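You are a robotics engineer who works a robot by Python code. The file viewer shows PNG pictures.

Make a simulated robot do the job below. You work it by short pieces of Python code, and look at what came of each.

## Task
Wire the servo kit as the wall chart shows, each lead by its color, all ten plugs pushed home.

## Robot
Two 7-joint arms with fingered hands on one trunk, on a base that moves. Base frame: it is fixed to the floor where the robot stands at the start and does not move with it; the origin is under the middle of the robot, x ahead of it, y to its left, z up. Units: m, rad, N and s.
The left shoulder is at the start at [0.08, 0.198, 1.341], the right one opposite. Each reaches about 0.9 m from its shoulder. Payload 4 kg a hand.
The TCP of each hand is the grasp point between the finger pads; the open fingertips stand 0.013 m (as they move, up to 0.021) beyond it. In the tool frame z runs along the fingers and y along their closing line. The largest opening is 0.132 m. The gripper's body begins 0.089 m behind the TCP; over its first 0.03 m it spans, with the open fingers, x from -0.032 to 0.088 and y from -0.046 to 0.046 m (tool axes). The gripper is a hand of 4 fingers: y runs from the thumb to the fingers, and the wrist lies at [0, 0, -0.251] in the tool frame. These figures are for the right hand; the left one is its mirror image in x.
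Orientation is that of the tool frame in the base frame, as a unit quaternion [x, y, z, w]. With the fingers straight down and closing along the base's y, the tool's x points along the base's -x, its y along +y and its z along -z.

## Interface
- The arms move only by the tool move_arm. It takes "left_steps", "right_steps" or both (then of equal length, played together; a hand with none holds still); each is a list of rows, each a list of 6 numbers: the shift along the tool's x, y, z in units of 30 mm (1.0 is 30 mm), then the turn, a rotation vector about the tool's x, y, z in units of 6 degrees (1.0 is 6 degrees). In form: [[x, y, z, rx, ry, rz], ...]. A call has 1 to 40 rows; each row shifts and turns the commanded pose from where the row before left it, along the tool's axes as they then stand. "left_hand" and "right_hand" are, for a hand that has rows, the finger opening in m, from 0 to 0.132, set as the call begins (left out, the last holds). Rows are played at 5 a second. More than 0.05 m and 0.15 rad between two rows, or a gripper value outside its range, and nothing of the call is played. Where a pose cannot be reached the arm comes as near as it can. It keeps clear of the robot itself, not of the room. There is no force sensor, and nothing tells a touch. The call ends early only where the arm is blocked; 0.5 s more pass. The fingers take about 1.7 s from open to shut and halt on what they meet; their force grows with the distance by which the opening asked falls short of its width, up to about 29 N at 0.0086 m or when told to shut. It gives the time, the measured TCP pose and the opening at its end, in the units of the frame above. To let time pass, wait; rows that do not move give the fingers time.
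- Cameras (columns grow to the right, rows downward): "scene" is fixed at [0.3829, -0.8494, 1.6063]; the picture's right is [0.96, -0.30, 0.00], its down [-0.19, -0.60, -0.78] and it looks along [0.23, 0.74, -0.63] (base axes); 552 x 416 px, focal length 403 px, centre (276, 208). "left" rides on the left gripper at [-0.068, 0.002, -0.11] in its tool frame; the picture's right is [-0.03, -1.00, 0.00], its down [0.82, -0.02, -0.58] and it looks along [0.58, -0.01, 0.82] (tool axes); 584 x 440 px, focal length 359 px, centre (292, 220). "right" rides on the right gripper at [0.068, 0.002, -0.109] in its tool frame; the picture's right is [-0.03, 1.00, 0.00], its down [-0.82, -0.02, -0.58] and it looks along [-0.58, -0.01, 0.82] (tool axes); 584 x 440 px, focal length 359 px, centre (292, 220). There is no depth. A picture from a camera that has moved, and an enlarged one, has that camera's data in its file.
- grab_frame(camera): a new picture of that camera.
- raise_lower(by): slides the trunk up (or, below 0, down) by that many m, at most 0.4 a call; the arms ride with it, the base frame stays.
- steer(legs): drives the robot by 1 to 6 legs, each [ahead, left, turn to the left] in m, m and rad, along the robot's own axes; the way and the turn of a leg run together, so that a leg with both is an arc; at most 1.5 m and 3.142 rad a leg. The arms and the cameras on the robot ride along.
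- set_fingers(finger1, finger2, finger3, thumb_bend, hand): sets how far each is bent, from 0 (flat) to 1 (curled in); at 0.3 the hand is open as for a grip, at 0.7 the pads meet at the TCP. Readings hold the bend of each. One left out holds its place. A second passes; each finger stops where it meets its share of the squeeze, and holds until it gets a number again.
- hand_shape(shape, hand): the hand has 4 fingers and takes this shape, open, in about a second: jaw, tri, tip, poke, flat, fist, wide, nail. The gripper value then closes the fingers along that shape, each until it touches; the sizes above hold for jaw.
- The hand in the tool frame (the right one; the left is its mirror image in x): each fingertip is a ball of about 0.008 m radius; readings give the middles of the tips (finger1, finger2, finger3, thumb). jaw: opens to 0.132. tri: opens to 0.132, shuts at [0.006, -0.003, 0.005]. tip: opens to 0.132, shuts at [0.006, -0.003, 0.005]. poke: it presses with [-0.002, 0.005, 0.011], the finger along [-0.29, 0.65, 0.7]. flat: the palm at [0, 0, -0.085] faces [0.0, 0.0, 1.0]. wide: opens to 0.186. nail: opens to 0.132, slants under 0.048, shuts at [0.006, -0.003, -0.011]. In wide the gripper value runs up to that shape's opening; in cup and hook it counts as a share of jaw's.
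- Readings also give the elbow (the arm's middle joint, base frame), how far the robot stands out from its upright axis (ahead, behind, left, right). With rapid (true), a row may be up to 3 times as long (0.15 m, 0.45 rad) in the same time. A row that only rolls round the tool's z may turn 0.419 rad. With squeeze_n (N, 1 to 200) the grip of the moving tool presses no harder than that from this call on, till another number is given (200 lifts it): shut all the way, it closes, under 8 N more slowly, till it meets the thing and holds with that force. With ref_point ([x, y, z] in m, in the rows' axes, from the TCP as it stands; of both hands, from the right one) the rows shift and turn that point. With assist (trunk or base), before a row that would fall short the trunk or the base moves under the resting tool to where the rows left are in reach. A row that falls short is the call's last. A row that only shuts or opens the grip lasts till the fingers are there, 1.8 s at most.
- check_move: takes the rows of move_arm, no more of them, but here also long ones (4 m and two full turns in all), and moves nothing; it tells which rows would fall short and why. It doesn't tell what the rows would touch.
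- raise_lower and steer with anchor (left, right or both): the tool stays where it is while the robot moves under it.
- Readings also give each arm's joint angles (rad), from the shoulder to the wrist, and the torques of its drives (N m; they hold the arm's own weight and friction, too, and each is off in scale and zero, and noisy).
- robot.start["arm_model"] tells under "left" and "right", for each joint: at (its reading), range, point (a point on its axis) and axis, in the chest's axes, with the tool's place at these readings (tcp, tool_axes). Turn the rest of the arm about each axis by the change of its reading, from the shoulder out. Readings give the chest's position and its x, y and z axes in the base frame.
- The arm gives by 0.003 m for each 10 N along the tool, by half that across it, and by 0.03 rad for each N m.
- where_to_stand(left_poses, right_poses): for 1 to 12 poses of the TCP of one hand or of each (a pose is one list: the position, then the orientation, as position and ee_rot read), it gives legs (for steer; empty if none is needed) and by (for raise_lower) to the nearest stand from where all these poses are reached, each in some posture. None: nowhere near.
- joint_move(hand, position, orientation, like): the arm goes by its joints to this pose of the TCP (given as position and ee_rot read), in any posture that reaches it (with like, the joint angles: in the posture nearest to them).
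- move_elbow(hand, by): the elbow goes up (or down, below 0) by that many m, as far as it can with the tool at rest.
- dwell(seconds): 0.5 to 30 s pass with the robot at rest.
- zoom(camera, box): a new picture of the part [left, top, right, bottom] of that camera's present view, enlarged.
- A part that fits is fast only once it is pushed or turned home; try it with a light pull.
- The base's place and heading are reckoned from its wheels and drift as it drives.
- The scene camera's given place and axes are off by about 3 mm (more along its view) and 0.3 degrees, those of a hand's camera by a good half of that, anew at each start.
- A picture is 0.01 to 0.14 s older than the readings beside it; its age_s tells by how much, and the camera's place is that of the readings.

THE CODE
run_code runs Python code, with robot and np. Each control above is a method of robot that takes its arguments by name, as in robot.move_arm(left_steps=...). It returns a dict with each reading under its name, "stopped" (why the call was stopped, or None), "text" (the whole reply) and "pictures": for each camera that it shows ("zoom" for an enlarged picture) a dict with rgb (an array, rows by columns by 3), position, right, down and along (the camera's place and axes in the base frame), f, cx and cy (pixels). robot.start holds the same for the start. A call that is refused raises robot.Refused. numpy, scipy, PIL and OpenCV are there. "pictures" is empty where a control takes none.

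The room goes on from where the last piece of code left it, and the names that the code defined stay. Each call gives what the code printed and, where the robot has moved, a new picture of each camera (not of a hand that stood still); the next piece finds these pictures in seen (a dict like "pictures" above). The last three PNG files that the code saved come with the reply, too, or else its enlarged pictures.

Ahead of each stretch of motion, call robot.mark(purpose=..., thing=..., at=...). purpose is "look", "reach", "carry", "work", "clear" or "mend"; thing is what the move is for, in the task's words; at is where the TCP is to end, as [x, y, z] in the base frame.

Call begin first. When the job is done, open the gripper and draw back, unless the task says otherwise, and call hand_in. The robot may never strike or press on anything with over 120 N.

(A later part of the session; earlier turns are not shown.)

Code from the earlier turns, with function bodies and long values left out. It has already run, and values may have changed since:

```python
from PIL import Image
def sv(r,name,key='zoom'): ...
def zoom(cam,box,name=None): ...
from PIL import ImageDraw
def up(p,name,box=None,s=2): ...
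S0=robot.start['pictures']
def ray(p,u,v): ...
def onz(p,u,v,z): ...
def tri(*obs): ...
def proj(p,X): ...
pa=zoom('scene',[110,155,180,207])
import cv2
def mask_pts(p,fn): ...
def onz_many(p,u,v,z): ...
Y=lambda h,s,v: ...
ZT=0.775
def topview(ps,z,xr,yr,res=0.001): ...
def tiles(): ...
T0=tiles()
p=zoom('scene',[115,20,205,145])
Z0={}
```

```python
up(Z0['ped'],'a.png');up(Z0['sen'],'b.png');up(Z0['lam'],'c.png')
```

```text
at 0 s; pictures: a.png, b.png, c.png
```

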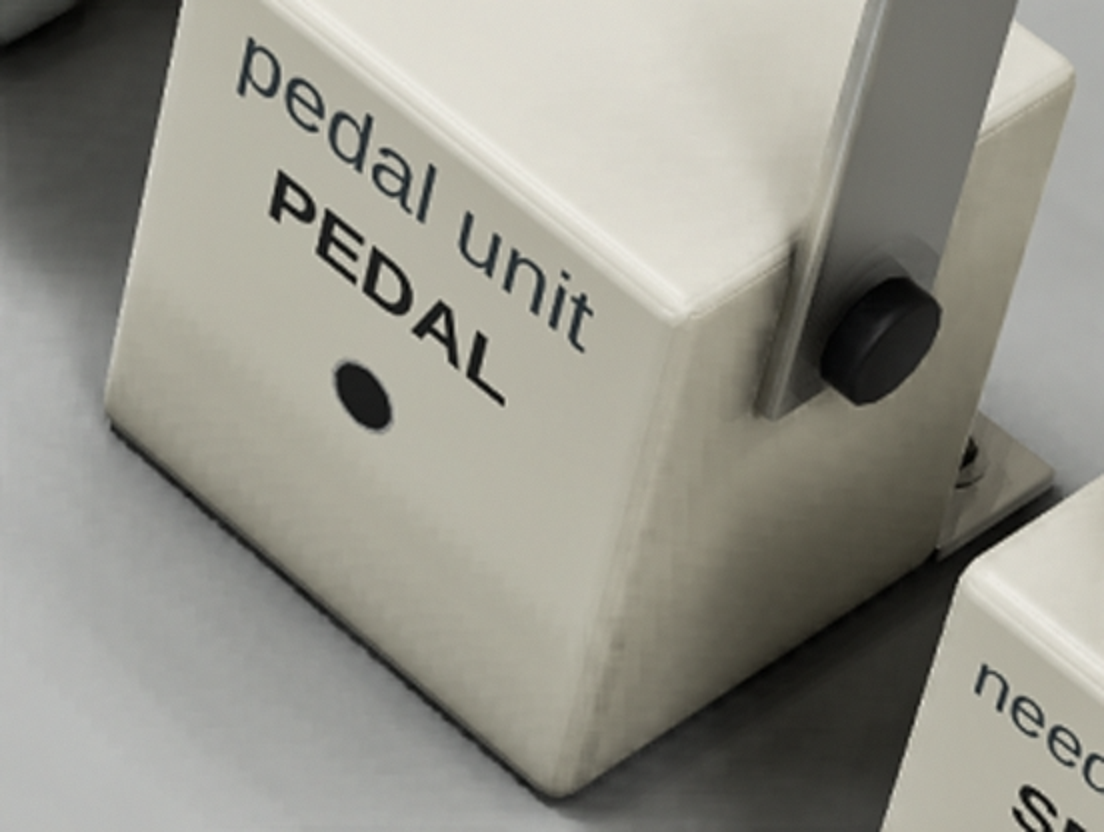

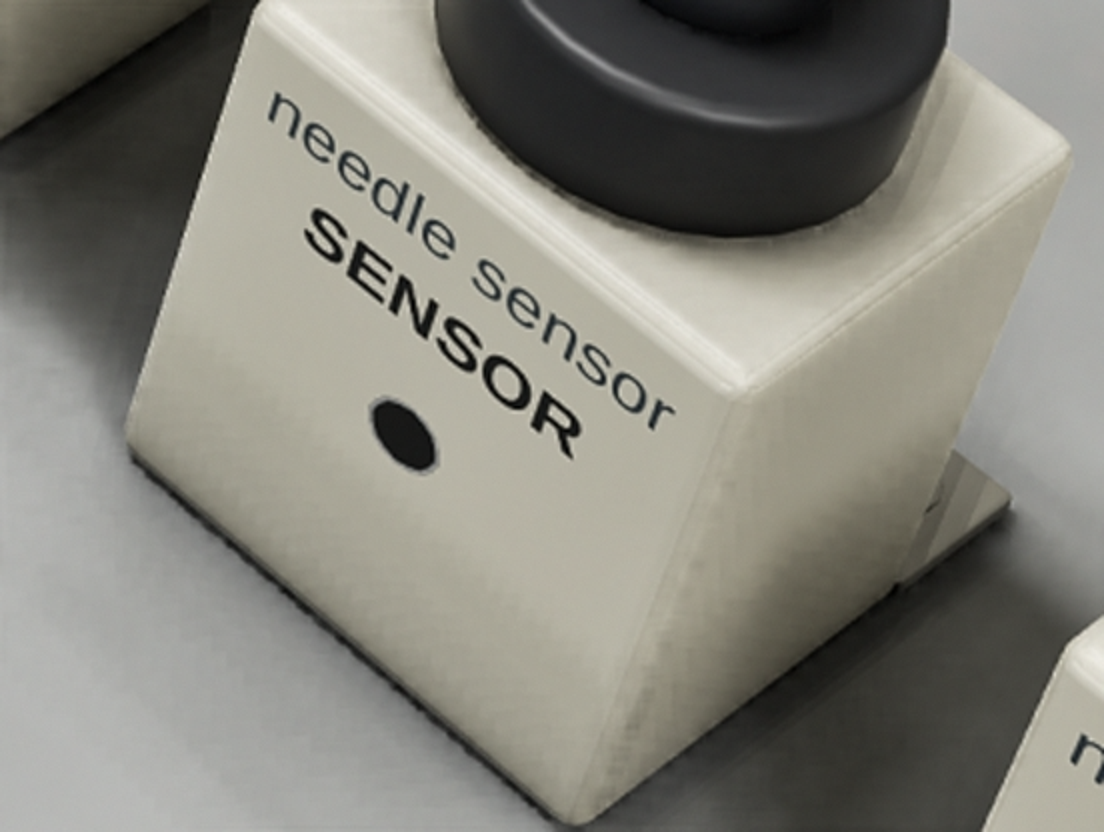

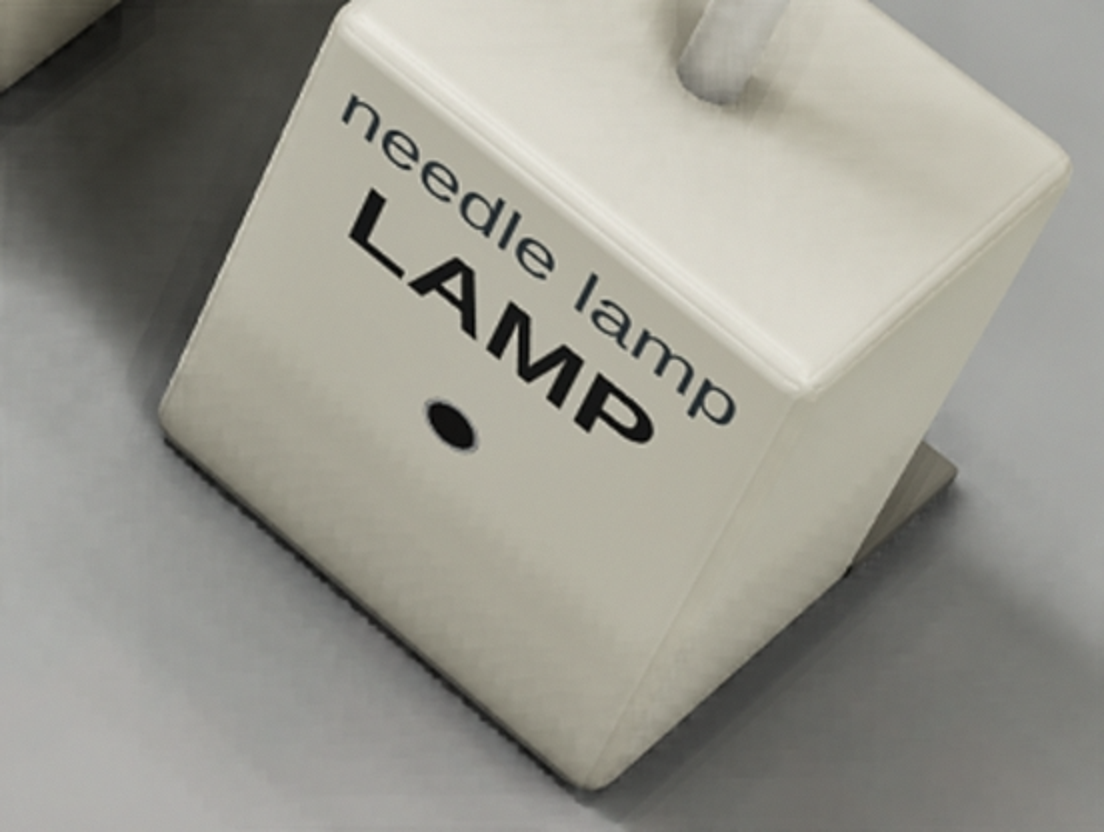

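```python
bp=[('mot',222,432),('mot',615,770),('ctlL',88,403),('ctlL',580,828),('ctlR',2,168),('ctlR',735,798),('ped',115,428),('ped',540,792),('sen',135,460),('sen',555,820),('lam',168,442),('lam',575,790)]
B=np.array([onz(Z0[k],u/2,v/2,ZT) for k,u,v in bp])
c=B.mean(0); _,_,Vt=np.linalg.svd(B[:,:2]-c[:2]); nv=Vt[1]*np.sign(Vt[1][0])
N=np.array([nv[0],nv[1],0]); T=np.array([-nv[1],nv[0],0]); UP=np.array([0,0,1.])
PSI=np.arctan2(N[1],N[0]); print(np.degrees(PSI),B@N,B@T)
DF=float(c@N)
def ntz(X): X=np.asarray(X); return np.array([X@N,X@T,X@UP]).T
def W(n,t,z): return n*N+t*T+z*UP
def onplane(p,u,v,nrm,d0):
    o,d=ray(p,u,v); return o+d*(d0-o@nrm)/(d@nrm)
from scipy import ndimage as ndi
def blob(p,u,v,R=40):
    g=np.asarray(p['rgb']).astype(float).mean(2)
    u=int(u);v=int(v)
    sub=g[max(v-R,0):v+R,max(u-R,0):u+R]
    lo=np.median(g[v-2:v+3,u-2:u+3]); hi=np.percentile(sub,70)
    lab,_=ndi.label(g<(lo+hi)/2); m=lab==lab[v,u]; vv,uu=np.nonzero(m); return uu+.5,vv+.5
sock_px={'mENC':('mot',299,321),'mMOT':('mot',497,486),'cMOT':('ctlL',203,291),'cENC':('ctlL',400,453),'cLAM':('ctlR',197,123),'cSEN':('ctlR',401,293),'cPED':('ctlR',618,474),'PED':('ped',363,397),'SEN':('sen',404,435),'LAM':('lam',451,424)}
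SOCK0={};SOBS={}
for k,(z,u,v) in sock_px.items():
    uu,vv=blob(Z0[z],u/2,v/2)
    P=ntz(np.array([onplane(Z0[z],a,b,N,DF) for a,b in zip(uu,vv)]))
    SOCK0[k]=P.mean(0); SOBS[k]=(Z0[z],uu.mean(),vv.mean())
    f=np.sqrt(12) if 'MOT' in k or 'ENC' in k else 4
    print(k,P.mean(0),'size mm',P.std(0)[1:]*f*1000)
print('ctl top',ntz(onplane(Z0['ctlR'],860/2,72/2,N,DF)),'mot top',ntz(onplane(Z0['mot'],612/2,355/2,N,DF)),'lamp',ntz(onplane(Z0['lam'],800/2,392/2,N,DF)))
print('table corner',ntz(onz(pa,203/2,350/2,ZT)))
```

```text
18.335094294890066 [0.7177 0.7177 0.7181 0.7177 0.7175 0.7175 0.7179 0.718  0.7176 0.7177
 0.7176 0.7178] [ 0.2049  0.0626 -0.1209 -0.2486 -0.2039 -0.3845 -0.4519 -0.5339 -0.5868
 -0.6592 -0.7117 -0.7753]
mENC [0.7178 0.1709 0.8182] size mm [13.272   9.4768]
mMOT [0.7178 0.1006 0.8181] size mm [17.5936 10.4197]
cMOT [ 0.7178 -0.1506  0.8179] size mm [17.4976 10.3415]
cENC [ 0.7178 -0.201   0.8179] size mm [13.2815  9.3761]
cLAM [ 0.7178 -0.2511  0.818 ] size mm [6.6861 6.8504]
cSEN [ 0.7178 -0.3014  0.818 ] size mm [10.2981 10.2381]
cPED [ 0.7178 -0.3517  0.818 ] size mm [10.2923 10.3566]
PED [ 0.7178 -0.4921  0.8179] size mm [10.3534 10.3417]
SEN [ 0.7178 -0.6224  0.8178] size mm [10.2869 10.2755]
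LAM [ 0.7178 -0.7427  0.8177] size mm [6.76   6.7344]
ctl top [ 0.7178 -0.3873  0.9236] mot top [0.7178 0.0585 0.8686] lamp [ 0.7178 -0.7763  0.8671]
table corner [0.3476 0.3801 0.775 ]
at 0 s; pictures: none, as the robot has not moved
```

```python
PZ={}
PZ['g']=zoom('scene',[235,222,280,256]);PZ['yb']=zoom('scene',[205,187,255,232]);PZ['rk']=zoom('scene',[230,260,290,328])
PZ['k']=zoom('scene',[246,290,292,325]);PZ['r']=zoom('scene',[228,262,268,292])
up(PZ['k'],'a.png');up(PZ['r'],'b.png')
from scipy.optimize import least_squares
# green: top face corners (rear-left, rear-right, front-right, front-left), bottom rear-left, bottom front-left ; nose top front-left, front-right, nose bottom front-left
def fitpts(p,pix,model,x0):
    def f(x): return np.concatenate([proj(p,P)-np.array(q)/2 for P,q in zip(model(x),pix)])
    s=least_squares(f,x0); return s.x,np.abs(s.fun).max()
def gm(x):
    cx,cy,a,L,w,h,ln,wn,hn=x
    e=np.array([np.cos(a),np.sin(a),0]);l=np.array([-e[1],e[0],0]);c=np.array([cx,cy,ZT+h/2])
    F=lambda i,j,k:c+i*e+j*l+k*UP
    return [F(-L/2,w/2,h/2),F(-L/2,-w/2,h/2),F(L/2,-w/2,h/2),F(L/2,w/2,h/2),F(-L/2,w/2,-h/2),F(L/2,w/2,-h/2),F(L/2+ln,wn/2,hn/2),F(L/2+ln,-wn/2,hn/2),F(L/2+ln,wn/2,-hn/2)]
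x,e=fitpts(PZ['g'],[(655,422),(750,375),(618,256),(527,300),(652,514),(529,395),(492,240),(543,220),(495,318)],gm,[0.6,0,1.6,.025,.015,.018,.012,.008,.012]);print(x,e)
```

```text
[0.6005 0.0036 1.9081 0.0268 0.014  0.0154 0.0124 0.0073 0.0127] 1.6983974340022314
at 0 s; pictures: a.png, b.png
```

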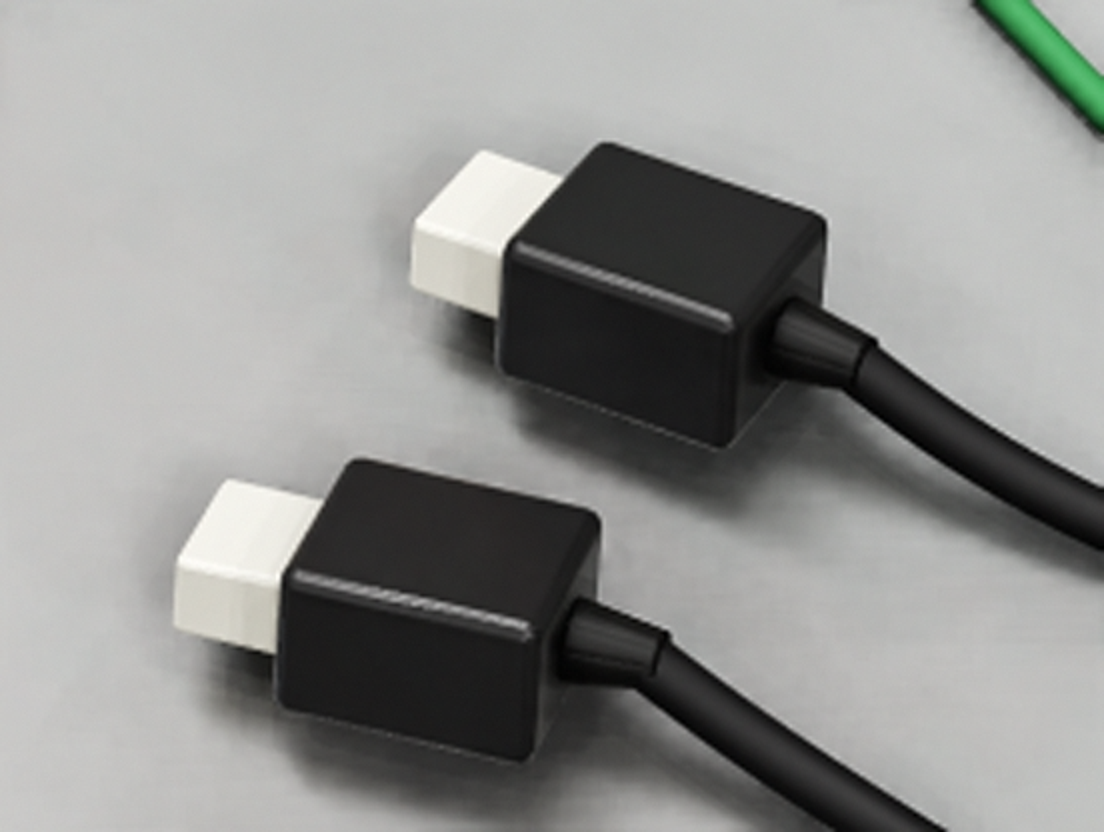

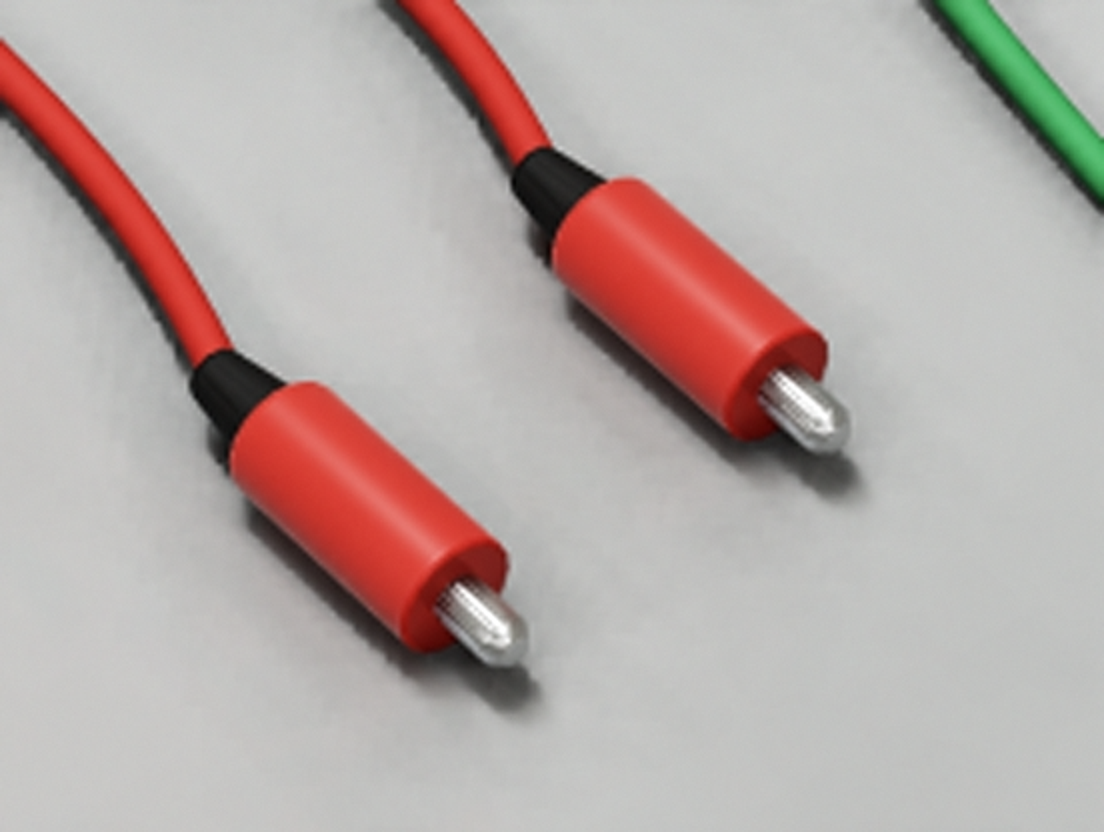

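```python
x,e=fitpts(PZ['k'],[(735,325),(830,215),(603,138),(508,243),(728,455),(498,375),(412,226),(484,148),(410,288)],gm,[0.57,-0.22,2.6,.025,.02,.018,.012,.016,.009]);print(x,e)
x,e=fitpts(PZ['k'],[(535,632),(603,512),(353,455),(284,572),(528,768),(275,708),(175,566),(228,477),(174,630)],gm,[0.53,-0.25,2.6,.025,.02,.018,.012,.016,.009]);print(x,e)
# round plugs: silhouette fit of colour mask
def hullmask(p,P,shape,ss=4):
    d=P-np.array(p['position']); z=d@np.array(p['along'])
    uv=np.stack([p['cx']+p['f']*(d@np.array(p['right']))/z,p['cy']+p['f']*(d@np.array(p['down']))/z],1)
    return uv
def cylpts(c,e,s0,s1,r0,r1=None,n=48):
    r1=r0 if r1 is None else r1
    l=np.cross(UP,e);l/=np.linalg.norm(l);u=np.cross(e,l);a=np.linspace(0,2*np.pi,n,endpoint=False)
    ring=np.outer(np.cos(a),l)+np.outer(np.sin(a),u)
    return np.vstack([c+s0*e+r0*ring,c+s1*e+r1*ring])
from scipy.spatial import ConvexHull
def hull_sd(uv,pts):
    h=ConvexHull(uv); return (pts@h.equations[:,:2].T+h.equations[:,2]).max(1)
COL={'y':lambda h,s,v:(h>16)&(h<34)&(s>110)&(v>90),'b':lambda h,s,v:(h>100)&(h<120)&(s>90)&(v>70),'r':lambda h,s,v:((h<8)|(h>172))&(s>110)&(v>70),'g':lambda h,s,v:(h>55)&(h<85)&(s>80)&(v>50)}
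def colmask(p,c):
    hsv=cv2.cvtColor(np.asarray(p['rgb']).astype('uint8'),cv2.COLOR_RGB2HSV).astype(int)
    return COL[c](hsv[...,0],hsv[...,1],hsv[...,2])
def fit_round(p,c,u,v,az):
    m=colmask(p,c); lab,_=ndi.label(ndi.binary_opening(m,iterations=2)); mm=lab==lab[int(v),int(u)]
    cs,_=cv2.findContours(mm.astype('uint8'),cv2.RETR_EXTERNAL,cv2.CHAIN_APPROX_NONE); pts=cs[0][:,0]+.5
    X=onz(p,u,v,ZT+.008)
    def f(x):
        e=np.array([np.cos(x[2]),np.sin(x[2]),0]); return hull_sd(hullmask(p,cylpts(np.array([x[0],x[1],ZT+x[4]]),e,-x[3]/2,x[3]/2,x[4]),None),pts)+.5
    s=least_squares(f,[X[0],X[1],az,.027,.008],loss='soft_l1',x_scale=[.001,.001,.05,.001,.001],diff_step=1e-4); return s.x
for nm,(z,c,u,v,az) in dict(y1=('yb','y',440,215,-1),y2=('yb','y',310,335,-1),b1=('yb','b',700,515,0),b2=('yb','b',775,660,0),r1=('r','r',670,290,-1.3),r2=('r','r',350,500,-1.3)).items():
    x=fit_round(PZ[z],c,u/2,v/2,az); print(nm,x,ntz([x[0],x[1],0])[:2],np.degrees(x[2]-PSI))
```

```text
[ 0.5664 -0.2371  2.378   0.0264  0.0179  0.021   0.0123  0.0143  0.0082] 9.177913827708892
[ 0.5328 -0.2689  2.5275  0.0269  0.0164  0.0222  0.0124  0.0132  0.0091] 7.818570881055734
y1 [ 0.5331  0.2234 -0.7906  0.0236  0.0079] [0.5763 0.0444] -63.6310593112903
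y2 [ 0.5045  0.1959 -0.7957  0.0233  0.0079] [0.5405 0.0272] -63.92703882458719
b1 [0.56   0.1258 0.0706 0.0266 0.0079] [ 0.5711 -0.0567] -14.287762934959325
b2 [0.563  0.0859 0.0699 0.0266 0.0079] [ 0.5614 -0.0955] -14.330699992926183
r1 [ 0.542  -0.1227 -1.1386  0.026   0.0063] [ 0.4759 -0.2869] -83.57209778758975
r2 [ 0.5058 -0.1394 -1.1369  0.0262  0.0063] [ 0.4363 -0.2914] -83.47460436560215
at 0 s; pictures: none, as the robot has not moved
```

```python
from scipy.spatial.transform import Rotation as Rot
def gm2(x):
    cx,cy,a,L,w,h,ln,wn,hn,pit,rol=x
    R=Rot.from_euler('ZYX',[a,pit,rol]).as_matrix();c=np.array([cx,cy,ZT+h/2])
    F=lambda i,j,k:c+R@np.array([i,j,k])
    return [F(-L/2,w/2,h/2),F(-L/2,-w/2,h/2),F(L/2,-w/2,h/2),F(L/2,w/2,h/2),F(-L/2,w/2,-h/2),F(L/2,w/2,-h/2),F(L/2+ln,wn/2,hn/2),F(L/2+ln,-wn/2,hn/2),F(L/2+ln,wn/2,-hn/2)]
x,e=fitpts(PZ['k'],[(735,325),(830,215),(603,138),(508,243),(728,455),(498,375),(412,226),(484,148),(410,288)],gm2,[0.57,-0.22,2.6,.025,.02,.018,.012,.016,.009,0,0]);print(x,e)
x,e=fitpts(PZ['k'],[(535,632),(603,512),(353,455),(284,572),(528,768),(275,708),(175,566),(228,477),(174,630)],gm2,[0.53,-0.25,2.6,.025,.02,.018,.012,.016,.009,0,0]);print(x,e)
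x,e=fitpts(PZ['g'],[(655,422),(750,375),(618,256),(527,300),(652,514),(529,395),(492,240),(543,220),(495,318)],gm2,[0.6,0,1.6,.025,.015,.018,.012,.008,.012,0,0]);print(x,e)
x,e=fitpts(PZ['g'],[(381,561),(477,515),(349,390),(255,437),(383,653),(257,530),(220,373),(272,352),(224,452)],gm2,[0.56,0,1.6,.025,.015,.018,.012,.008,.012,0,0]);print(x,e)
p=zoom('scene',[290,295,375,372]); up(p,'a.png')
p=zoom('scene',[165,205,235,250]); up(p,'b.png')
```

```text
[ 0.5672 -0.2356  2.3779  0.027   0.0222  0.0166  0.0127  0.0162  0.008
  0.0764  0.2755] 0.6490934198430978
[ 0.5335 -0.2668  2.5414  0.0271  0.0219  0.0165  0.0125  0.0163  0.0079
  0.0387  0.3213] 0.7808166828696699
[ 0.6004  0.0035  1.9143  0.0266  0.0139  0.0154  0.0123  0.0072  0.0128
 -0.0083  0.0235] 1.5969998929870144
[ 0.563  -0.0098  1.917   0.0267  0.0138  0.0152  0.0125  0.0072  0.0129
 -0.0064  0.025 ] 0.9194704486550904
at 0 s; pictures: a.png, b.png
```

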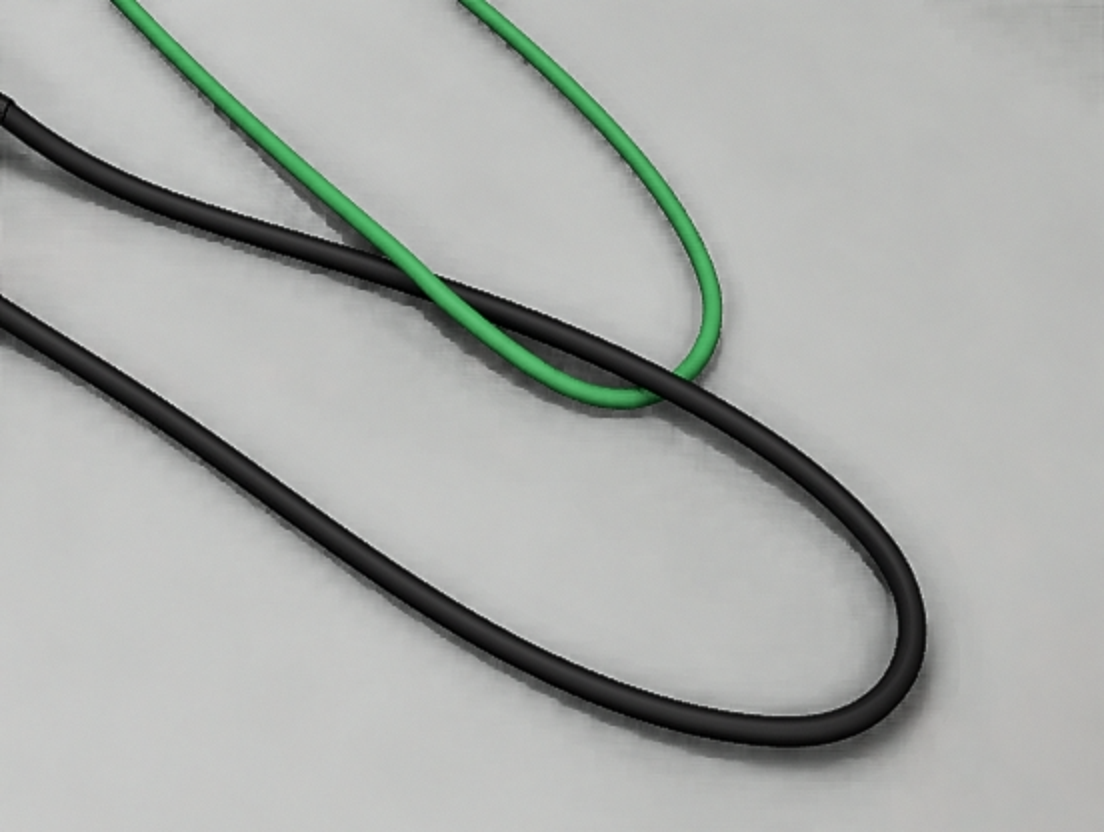

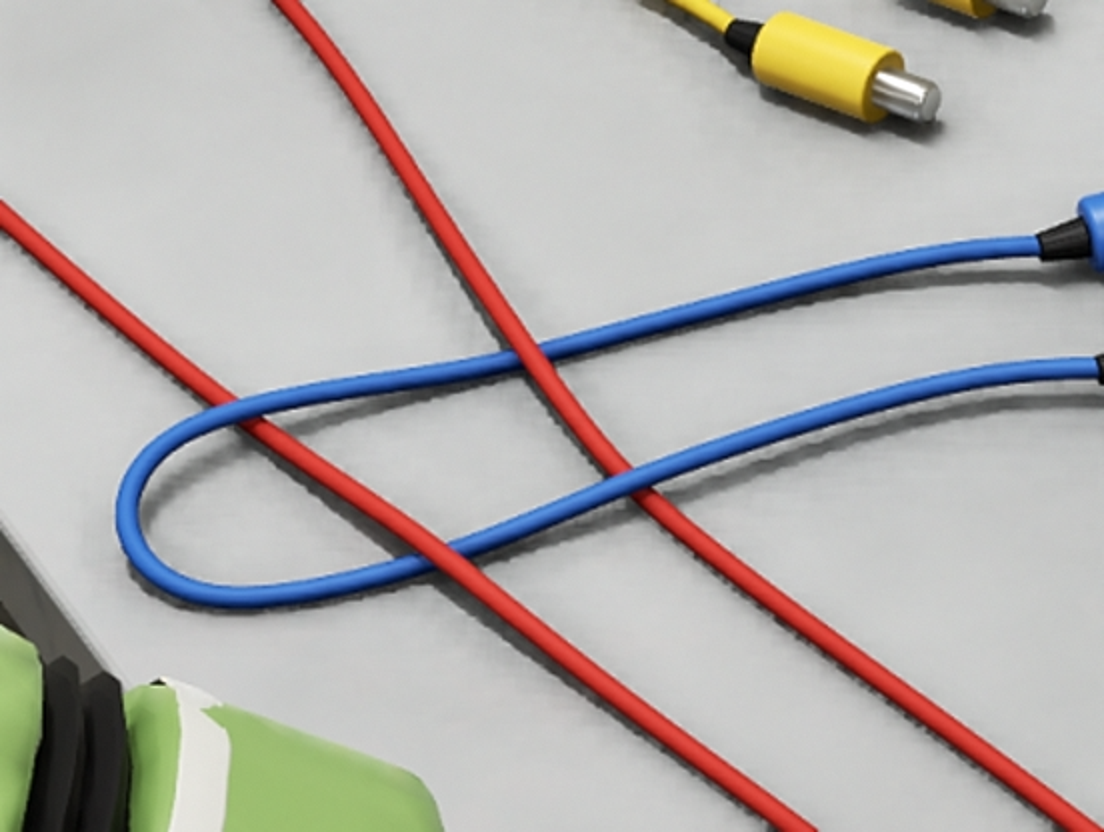

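```python
sc=S0['scene']
for (u,v) in [(72,352),(20,275),(60,400)]:
    for y in (-0.08,0.0,0.08): print((u,v),onplane(sc,u,v,np.array([0,1.,0]),y))
print('base corner', [onz(sc,140,327,z) for z in (0.15,0.25)], [onz(sc,165,400,z) for z in (0.15,0.25)])
AM=robot.start['arm_model']
def fk(h,q):
    m=AM[h];R=np.eye(3);t=np.zeros(3);pts=[];axs=[]
    for a,p,q0,qi in zip(m['axis'],m['point'],m['at'],q):
        a=np.array(a)/np.linalg.norm(a);p=np.array(p)
        pts.append(R@p+t);axs.append(R@a)
        Ri=Rot.from_rotvec(a*(qi-q0)).as_matrix()
        t=t+R@(p-Ri@p);R=R@Ri
    return R@np.array(m['tcp'])+t,R@np.array(m['tool_axes']).T,np.array(pts),np.array(axs)
def ik(h,p,R,q0,iters=60):
    lo,hi=np.array(AM[h]['range']).T; q=np.array(q0,float)
    for i in range(iters):
        P,Rc,pts,axs=fk(h,q)
        e=np.r_[p-P,0.25*Rot.from_matrix(R@Rc.T).as_rotvec()]
        if np.linalg.norm(e)<2e-4: break
        J=np.vstack([np.cross(axs,P-pts).T,0.25*axs.T])
        free=np.ones(7)
        for _ in range(2):
            Jf=J*free; dq=Jf.T@np.linalg.solve(Jf@Jf.T+1e-4*np.eye(6),e)
            free=np.where(((q<=lo+.021)&(dq<0))|((q>=hi-.021)&(dq>0)),0,free)
        dq*=min(1,0.3/max(np.abs(dq).max(),1e-9)); q=np.clip(q+dq,lo+.02,hi-.02)
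    return q,np.linalg.norm(e)
print(fk('right',AM['right']['at'])[:2])
p=zoom('scene',[0,180,190,416]); up(p,'a.png')
p=zoom('left',[330,150,584,340]); up(p,'b.png')
```

```text
(72, 352) [ 0.021 -0.08   0.579]
(72, 352) [-0.0166  0.      0.4722]
(72, 352) [-0.0542  0.08    0.3654]
(20, 275) [ 0.0064 -0.08    0.9052]
(20, 275) [-0.0327  0.      0.8323]
(20, 275) [-0.0719  0.08    0.7594]
(60, 400) [-0.0789 -0.08    0.359 ]
(60, 400) [-0.1269  0.      0.2293]
(60, 400) [-0.1749  0.08    0.0996]
base corner [array([0.134, 0.281, 0.15 ]), array([0.1511, 0.2034, 0.25  ])] [array([ 0.2063, -0.0635,  0.15  ]), array([ 0.2185, -0.1174,  0.25  ])]
(array([ 0.3448, -0.4909, -0.3529]), array([[-1.    ,  0.    ,  0.0021],
       [ 0.    ,  1.    , -0.0002],
       [-0.0021, -0.0002, -1.    ]]))
at 0 s; pictures: a.png, b.png
```

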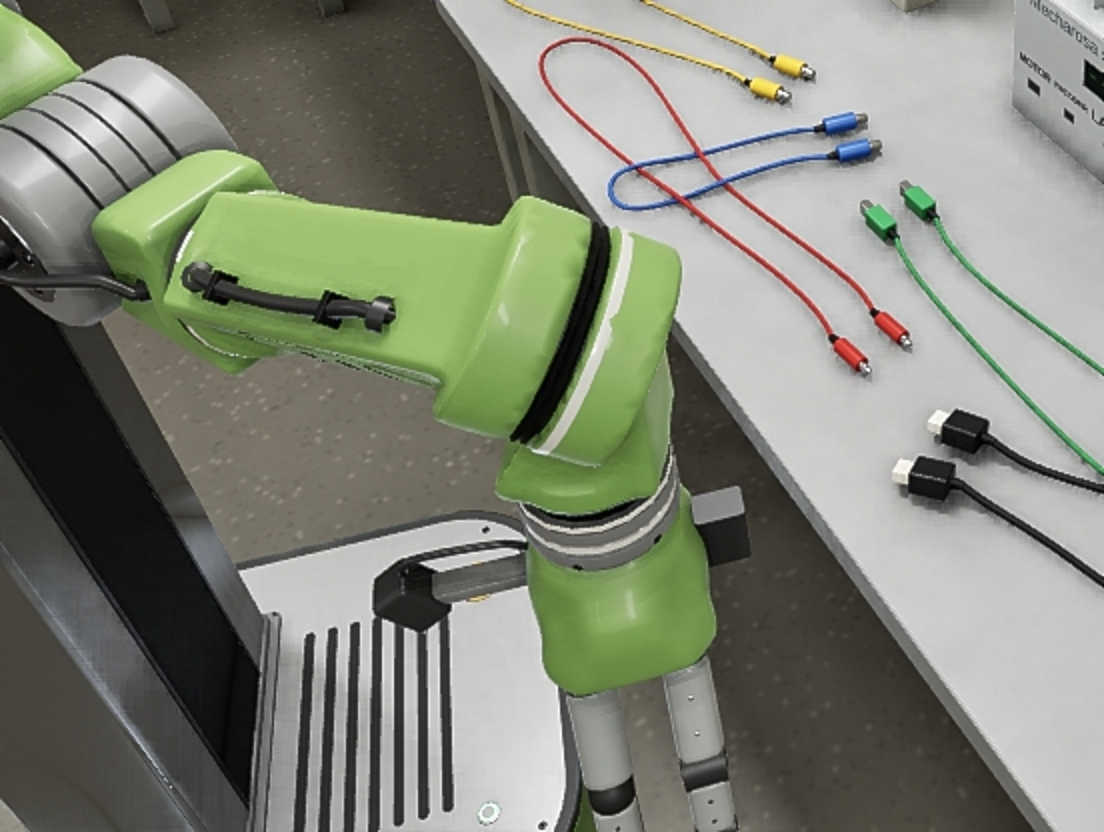

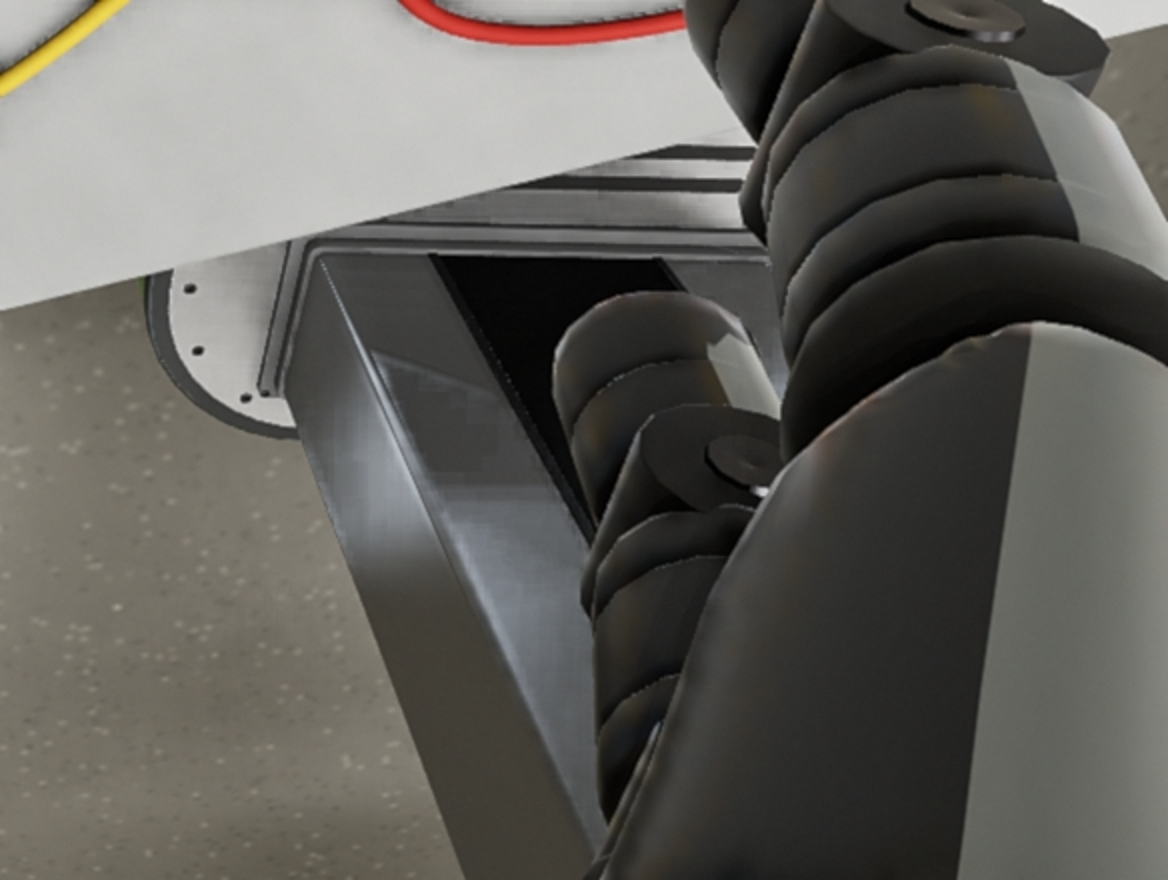

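```python
robot.mark(purpose='reach',thing='plug of the blue lead',at=[0.563,0.086,0.79])
r=robot.hand_shape(shape='tip',hand='right')
print(r['text'])
```

```text
clock: 0.9
left_position: [0.3925, 0.4434, 0.9866]
left_ee_rot: [0.0, 1.0, -0.001, -0.001]
left_opening: 0.1322
left_shape: jaw
left_bend: [0.3, 0.3, 0.3, 0.3]
left_fingertips: [[-0.0181, 0.0739, 0.0044], [0.0185, 0.0746, 0.0052], [0.0175, -0.0732, 0.0051], [-0.0182, -0.0744, 0.0051]]
left_joint angles: [0.668, -0.323, 1.365, 1.016, 1.85, 2.855, 2.754]
left_joint torques: [0.03, 6.25, 11.41, 5.73, 0.09, -0.14, 0.04]
left_elbow: [0.1663, 0.2676, 1.1265]
right_position: [0.3484, -0.491, 0.9869]
right_ee_rot: [0.0, 1.0, 0.0, -0.001]
right_opening: 0.1317
right_shape: tip
right_bend: [0.3, 0.3, 0.3, 0.3]
right_fingertips: [[0.018, 0.0738, 0.005], [-0.0177, 0.0733, 0.0049], [-0.017, -0.0743, 0.0047], [0.0175, -0.0738, 0.0053]]
right_joint angles: [0.833, -0.442, 1.658, 0.719, 2.149, 2.512, -0.255]
right_joint torques: [0.34, 8.5, 13.46, 6.89, 0.07, 0.0, -0.06]
right_elbow: [0.1467, -0.2703, 1.1632]
trunk travel left (down, up): [-0.75, 0.09]
robot x, y, heading: [-0.0023, 0.0007, -0.002]
stands out: [0.488, 0.275, 0.526, 0.574]
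chest position: [0.0023, -0.0004, 1.3402]
chest axes: [[1.0, 0.0, -0.0014], [0.0, 1.0, 0.0001], [0.0014, -0.0001, 1.0]]
at 1 s; pictures: scene
```

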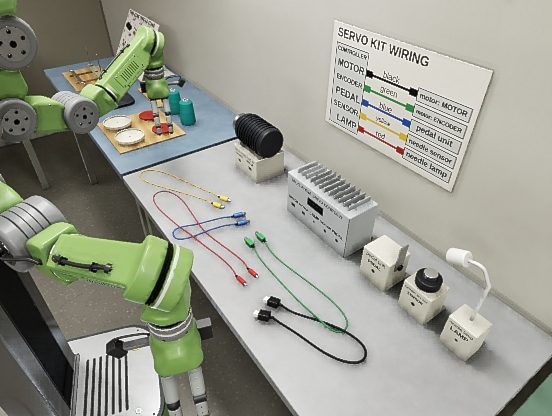

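```python
def toolR(h,az,tilt,roll=0,flip=False):
    """az: heading of plug nose (rad, base frame); tilt: fingers lean forward; camera behind unless flip"""
    e=np.array([np.cos(az),np.sin(az),0]);z=np.sin(tilt)*e-np.cos(tilt)*UP
    back=-np.cos(tilt)*e-np.sin(tilt)*UP
    x=back if (h=='right')!=flip else -back
    R=np.stack([x,np.cross(z,x),z],1)
    return Rot.from_rotvec(e*roll).as_matrix()@R
def reach(h,stand,p,R,tries=6):
    n,t,zc=stand; Rc=Rot.from_euler('z',PSI).as_matrix(); pc=W(n,t,zc)
    rng=np.random.default_rng(0); lo,hi=np.array(AM[h]['range']).T
    for i in range(tries):
        q0=np.array(AM[h]['at']); q0[0]=0; q0[6]=0
        if i: q0=q0+rng.normal(0,.6,7)
        q,e=ik(h,Rc.T@(p-pc),Rc.T@R,np.clip(q0,lo,hi))
        if e<1e-3: return q
    return None
picks=dict(y=(0.576,0.044,-64),b=(0.571,-0.057,-14),r=(0.476,-0.287,-84),g=(0.571,-0.185,91),k=(0.464,-0.402,118),k2=(0.422,-0.421,127))
for stand in [(0.12,-0.27,1.34),(0.12,-0.27,1.22),(0.17,-0.28,1.25)]:
  for tilt in (0,25):
    out={}
    for h in ('left','right'):
        o=[k for k,(n,t,a) in picks.items() if reach(h,stand,W(n,t,.785),toolR(h,PSI+np.radians(a),np.radians(tilt))) is not None]
        o+=[k for k,s in SOCK0.items() if reach(h,stand,W(s[0]-.015,s[1],s[2]),toolR(h,PSI,np.radians(tilt))) is not None]
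        print(stand,tilt,h,o)
```

```text
(0.12, -0.27, 1.34) 0 left ['y', 'b', 'r', 'g', 'k', 'k2', 'mENC', 'mMOT', 'cMOT', 'cENC', 'cLAM', 'cSEN', 'cPED']
(0.12, -0.27, 1.34) 0 right ['b', 'r', 'g', 'k', 'k2', 'cENC', 'cLAM', 'cSEN', 'cPED', 'PED', 'SEN', 'LAM']
(0.12, -0.27, 1.34) 25 left ['y', 'b', 'g', 'k', 'k2', 'mMOT', 'cMOT', 'cENC', 'cLAM', 'cSEN', 'cPED']
(0.12, -0.27, 1.34) 25 right ['b', 'r', 'k', 'k2', 'cMOT', 'cENC', 'cLAM', 'cSEN', 'cPED', 'PED', 'SEN']
(0.12, -0.27, 1.22) 0 left ['y', 'b', 'r', 'g', 'k', 'k2', 'mENC', 'mMOT', 'cMOT', 'cENC', 'cLAM', 'cSEN', 'cPED']
(0.12, -0.27, 1.22) 0 right ['b', 'r', 'g', 'k', 'k2', 'cMOT', 'cENC', 'cLAM', 'cSEN', 'cPED', 'PED', 'SEN', 'LAM']
(0.12, -0.27, 1.22) 25 left ['y', 'b', 'r', 'g', 'k', 'k2', 'mENC', 'mMOT', 'cMOT', 'cENC', 'cLAM', 'cSEN', 'cPED', 'PED']
(0.12, -0.27, 1.22) 25 right ['b', 'r', 'g', 'k', 'k2', 'cMOT', 'cENC', 'cLAM', 'cSEN', 'cPED', 'PED', 'SEN', 'LAM']
(0.17, -0.28, 1.25) 0 left ['y', 'b', 'r', 'g', 'k', 'k2', 'mENC', 'mMOT', 'cMOT', 'cENC', 'cLAM', 'cSEN', 'cPED', 'PED']
(0.17, -0.28, 1.25) 0 right ['b', 'r', 'g', 'k', 'k2', 'cMOT', 'cENC', 'cLAM', 'cSEN', 'cPED', 'PED', 'SEN', 'LAM']
(0.17, -0.28, 1.25) 25 left ['y', 'b', 'r', 'g', 'k', 'k2', 'mENC', 'mMOT', 'cMOT', 'cENC', 'cLAM', 'cSEN', 'cPED', 'PED']
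(0.17, -0.28, 1.25) 25 right ['b', 'r', 'g', 'k', 'k2', 'cMOT', 'cENC', 'cLAM', 'cSEN', 'cPED', 'PED', 'SEN', 'LAM']
at 1 s; pictures: none, as the robot has not moved
```

```python
for stand in [(0.13,-0.22,1.22),(0.15,-0.21,1.22),(0.13,-0.19,1.20)]:
    for h in ('left','right'):
        o=[k for k,(n,t,a) in picks.items() if all(reach(h,stand,W(n,t,z),toolR(h,PSI+np.radians(a),np.radians(10))) is not None for z in (.785,.86))]
        o+=[k for k,s in SOCK0.items() if reach(h,stand,W(s[0]+.0,s[1],s[2]),toolR(h,PSI,np.radians(10))) is not None]
        print(stand,h,o)
p=zoom('scene',[425,235,515,365]); up(p,'a.png',s=1.5)
for (u,v) in [(449,254),(469,258),(483,270),(488,288),(473,317)]:
    print((u,v),ntz(onplane(sc,u,v,T,-0.7427)), ntz(onplane(sc,u,v,N,0.755)))
print('motor end', [ntz(onplane(sc,u,v,T,0.06)) for u,v in [(257,143),(269,141),(283,138)]])
```

```text
(0.13, -0.22, 1.22) left ['y', 'b', 'r', 'g', 'k', 'k2', 'mENC', 'mMOT', 'cMOT', 'cENC', 'cLAM', 'cSEN', 'cPED']
(0.13, -0.22, 1.22) right ['y', 'b', 'g', 'cMOT', 'cENC', 'cLAM', 'cSEN', 'cPED', 'PED', 'SEN', 'LAM']
(0.15, -0.21, 1.22) left ['y', 'b', 'r', 'g', 'k', 'k2', 'mENC', 'mMOT', 'cMOT', 'cENC', 'cLAM', 'cSEN', 'cPED']
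(0.15, -0.21, 1.22) right ['y', 'b', 'g', 'cMOT', 'cENC', 'cLAM', 'cSEN', 'cPED', 'PED', 'SEN', 'LAM']
(0.13, -0.19, 1.2) left ['y', 'b', 'r', 'g', 'k', 'k2', 'mENC', 'mMOT', 'cMOT', 'cENC', 'cLAM', 'cSEN', 'cPED']
(0.13, -0.19, 1.2) right ['y', 'b', 'g', 'cMOT', 'cENC', 'cLAM', 'cSEN', 'cPED', 'PED', 'SEN', 'LAM']
(449, 254) [ 0.526  -0.7427  1.2007] [ 0.755  -0.6446  0.9845]
(469, 258) [ 0.5992 -0.7427  1.1486] [ 0.755  -0.6857  1.0068]
(483, 270) [ 0.6812 -0.7427  1.0687] [ 0.755  -0.7195  1.0009]
(488, 288) [ 0.7538 -0.7427  0.969 ] [ 0.755  -0.7424  0.9679]
(473, 317) [ 0.7516 -0.7427  0.8745] [ 0.755  -0.7418  0.8708]
motor end [array([0.7246, 0.06  , 0.9381]), array([0.7726, 0.06  , 0.9298]), array([0.8311, 0.06  , 0.9222])]
at 1 s; pictures: a.png
```

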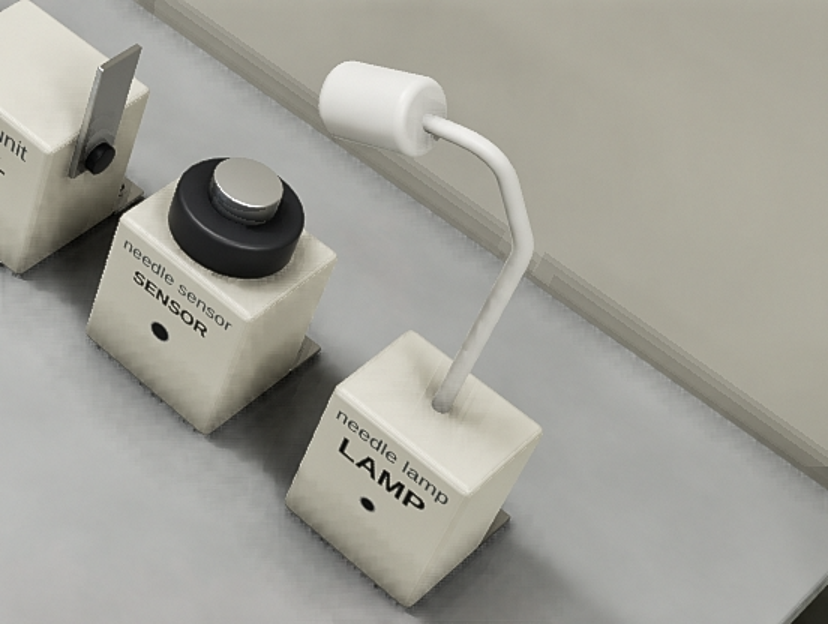

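```python
need={'right':['y','b','r','cLAM','cSEN','cPED','PED','SEN','LAM'],'left':['g','k','k2','mENC','mMOT','cMOT','cENC']}
for n0 in (0.08,0.11,0.14):
  for t0 in (-0.18,-0.22):
    for zc in (1.24,1.29,1.34):
        stand=(n0,t0,zc);bad=[]
        for h in need:
            for k in need[h]:
                if k in picks:
                    n,t,a=picks[k]; ok=all(reach(h,stand,W(n,t,z),toolR(h,PSI+np.radians(a),np.radians(10)),4) is not None for z in (.785,.86))
                else:
                    s=SOCK0[k]; ok=reach(h,stand,W(s[0]-.02,s[1],s[2]),toolR(h,PSI,np.radians(10)),4) is not None
                if not ok: bad.append(k)
        print(stand,bad)
```

```text
(0.08, -0.18, 1.24) []
(0.08, -0.18, 1.29) ['y', 'LAM']
(0.08, -0.18, 1.34) ['y', 'LAM']
(0.08, -0.22, 1.24) ['y']
(0.08, -0.22, 1.29) ['y']
(0.08, -0.22, 1.34) ['y', 'LAM']
(0.11, -0.18, 1.24) []
(0.11, -0.18, 1.29) ['y']
(0.11, -0.18, 1.34) ['y', 'LAM']
(0.11, -0.22, 1.24) ['y']
(0.11, -0.22, 1.29) ['y']
(0.11, -0.22, 1.34) ['y']
(0.14, -0.18, 1.24) []
(0.14, -0.18, 1.29) []
(0.14, -0.18, 1.34) ['y']
(0.14, -0.22, 1.24) ['y']
(0.14, -0.22, 1.29) ['y']
(0.14, -0.22, 1.34) ['y']
at 1 s; pictures: none, as the robot has not moved
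```

```python
x0,y0,h0=r['robot x, y, heading']
goal=W(0.12,-0.18,0); dth=PSI-h0
d=Rot.from_euler('z',-h0).apply(goal-np.array([x0,y0,0]))[:2]
V=np.array([[np.sin(dth),-(1-np.cos(dth))],[1-np.cos(dth),np.sin(dth)]])/dth
leg=np.linalg.solve(V,d); print(d,leg,dth)
robot.mark(purpose='reach',thing='plug of the blue lead',at=[0.563,0.086,0.79])
r=robot.steer(legs=[[float(leg[0]),float(leg[1]),float(dth)]])
print(r['stopped'],r['robot x, y, heading'],ntz(r['chest position']))
r=robot.raise_lower(by=-0.08)
print(r['text'])
```

```text
[ 0.1731 -0.1335] [ 0.1501 -0.1602] 0.3220077641094598
None [0.1717, -0.1318, 0.327] [ 0.1223 -0.181   1.3403]
clock: 4.7
left_position: [0.3976, 0.412, 0.9081]
left_ee_rot: [-0.165, 0.986, -0.001, 0.0]
left_opening: 0.1322
left_shape: jaw
left_bend: [0.3, 0.3, 0.3, 0.3]
left_fingertips: [[-0.0181, 0.0739, 0.0044], [0.0185, 0.0746, 0.0052], [0.0175, -0.0732, 0.0051], [-0.0182, -0.0744, 0.0051]]
left_joint angles: [0.667, -0.314, 1.335, 1.04, 1.838, 2.869, 2.742]
left_joint torques: [0.15, 6.78, 11.42, 6.06, 0.2, -0.16, 0.05]
left_elbow: [0.2412, 0.1725, 1.0497]
right_position: [0.6577, -0.4858, 0.9061]
right_ee_rot: [-0.164, 0.986, 0.0, -0.001]
right_opening: 0.1317
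right_shape: tip
right_bend: [0.3, 0.3, 0.3, 0.3]
right_fingertips: [[0.018, 0.0738, 0.005], [-0.0177, 0.0733, 0.0049], [-0.017, -0.0743, 0.0047], [0.0175, -0.0738, 0.0053]]
right_joint angles: [0.834, -0.44, 1.637, 0.737, 2.149, 2.51, -0.257]
right_joint torques: [0.35, 8.99, 13.34, 7.13, 0.15, -0.07, -0.02]
right_elbow: [0.3956, -0.3425, 1.0836]
trunk travel left (down, up): [-0.67, 0.17]
robot x, y, heading: [0.1715, -0.1317, 0.327]
stands out: [0.487, 0.275, 0.526, 0.574]
chest position: [0.1723, -0.1323, 1.2637]
chest axes: [[0.9462, 0.3234, -0.0013], [-0.3234, 0.9463, 0.0001], [0.0013, 0.0003, 1.0]]
at 5 s; pictures: scene, right, left
```

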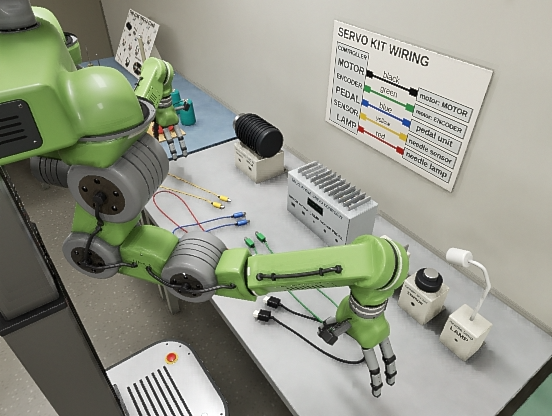

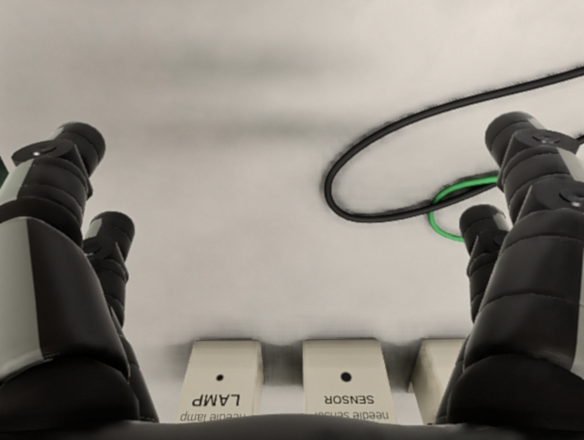

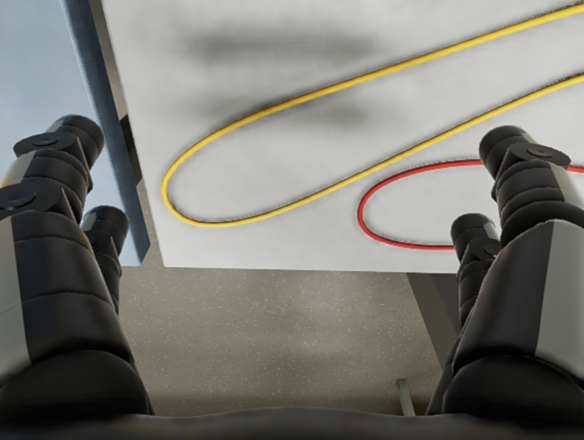

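```python
LOG=[]
def upr(p,name,s=2):
    im=Image.fromarray(np.asarray(p['rgb']).astype('uint8')).rotate(180)
    im.resize((int(im.width*s),int(im.height*s)),Image.BICUBIC).save(name)
def zat(cam,full,X,half=48):
    u,v=proj(full,X); Wd,H=(552,416) if cam=='scene' else (584,440)
    hv=half*H/Wd; u=np.clip(u,half,Wd-half); v=np.clip(v,hv,H-hv)
    return zoom(cam,[int(u-half),int(v-hv),int(u+half),int(v+hv)])
full=seen['right']
zs={}
for k in ('LAM','SEN'):
    X=W(*SOCK0[k]); p=zat('right',full,X); zs[k]=p; print(k,proj(p,X),p['f'])
up(zs['LAM'],'a.png',s=1.5);up(zs['SEN'],'b.png',s=1.5)
print({a:b for a,b in full.items() if a!='rgb'}); print({a:b for a,b in p.items() if a!='rgb'})
```

```text
LAM [294.4178 223.1214] 2183.6
SEN [298.0518 222.4946] 2183.6
{'position': array([ 0.5914, -0.5051,  1.0156]), 'right': array([-0.2997,  0.954 ,  0.001 ]), 'down': array([0.7794, 0.2443, 0.5769]), 'along': array([ 0.5502,  0.1736, -0.8168]), 'f': 358.9, 'cx': 292.0, 'cy': 220.0, 'age_s': 0.026}
{'position': array([ 0.5914, -0.5051,  1.0156]), 'right': array([-0.2997,  0.954 ,  0.001 ]), 'down': array([0.7794, 0.2443, 0.5769]), 'along': array([ 0.5502,  0.1736, -0.8168]), 'f': 2183.6, 'cx': -6.1, 'cy': -686.4, 'age_s': 0.026}
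at 5 s; pictures: a.png, b.png
```

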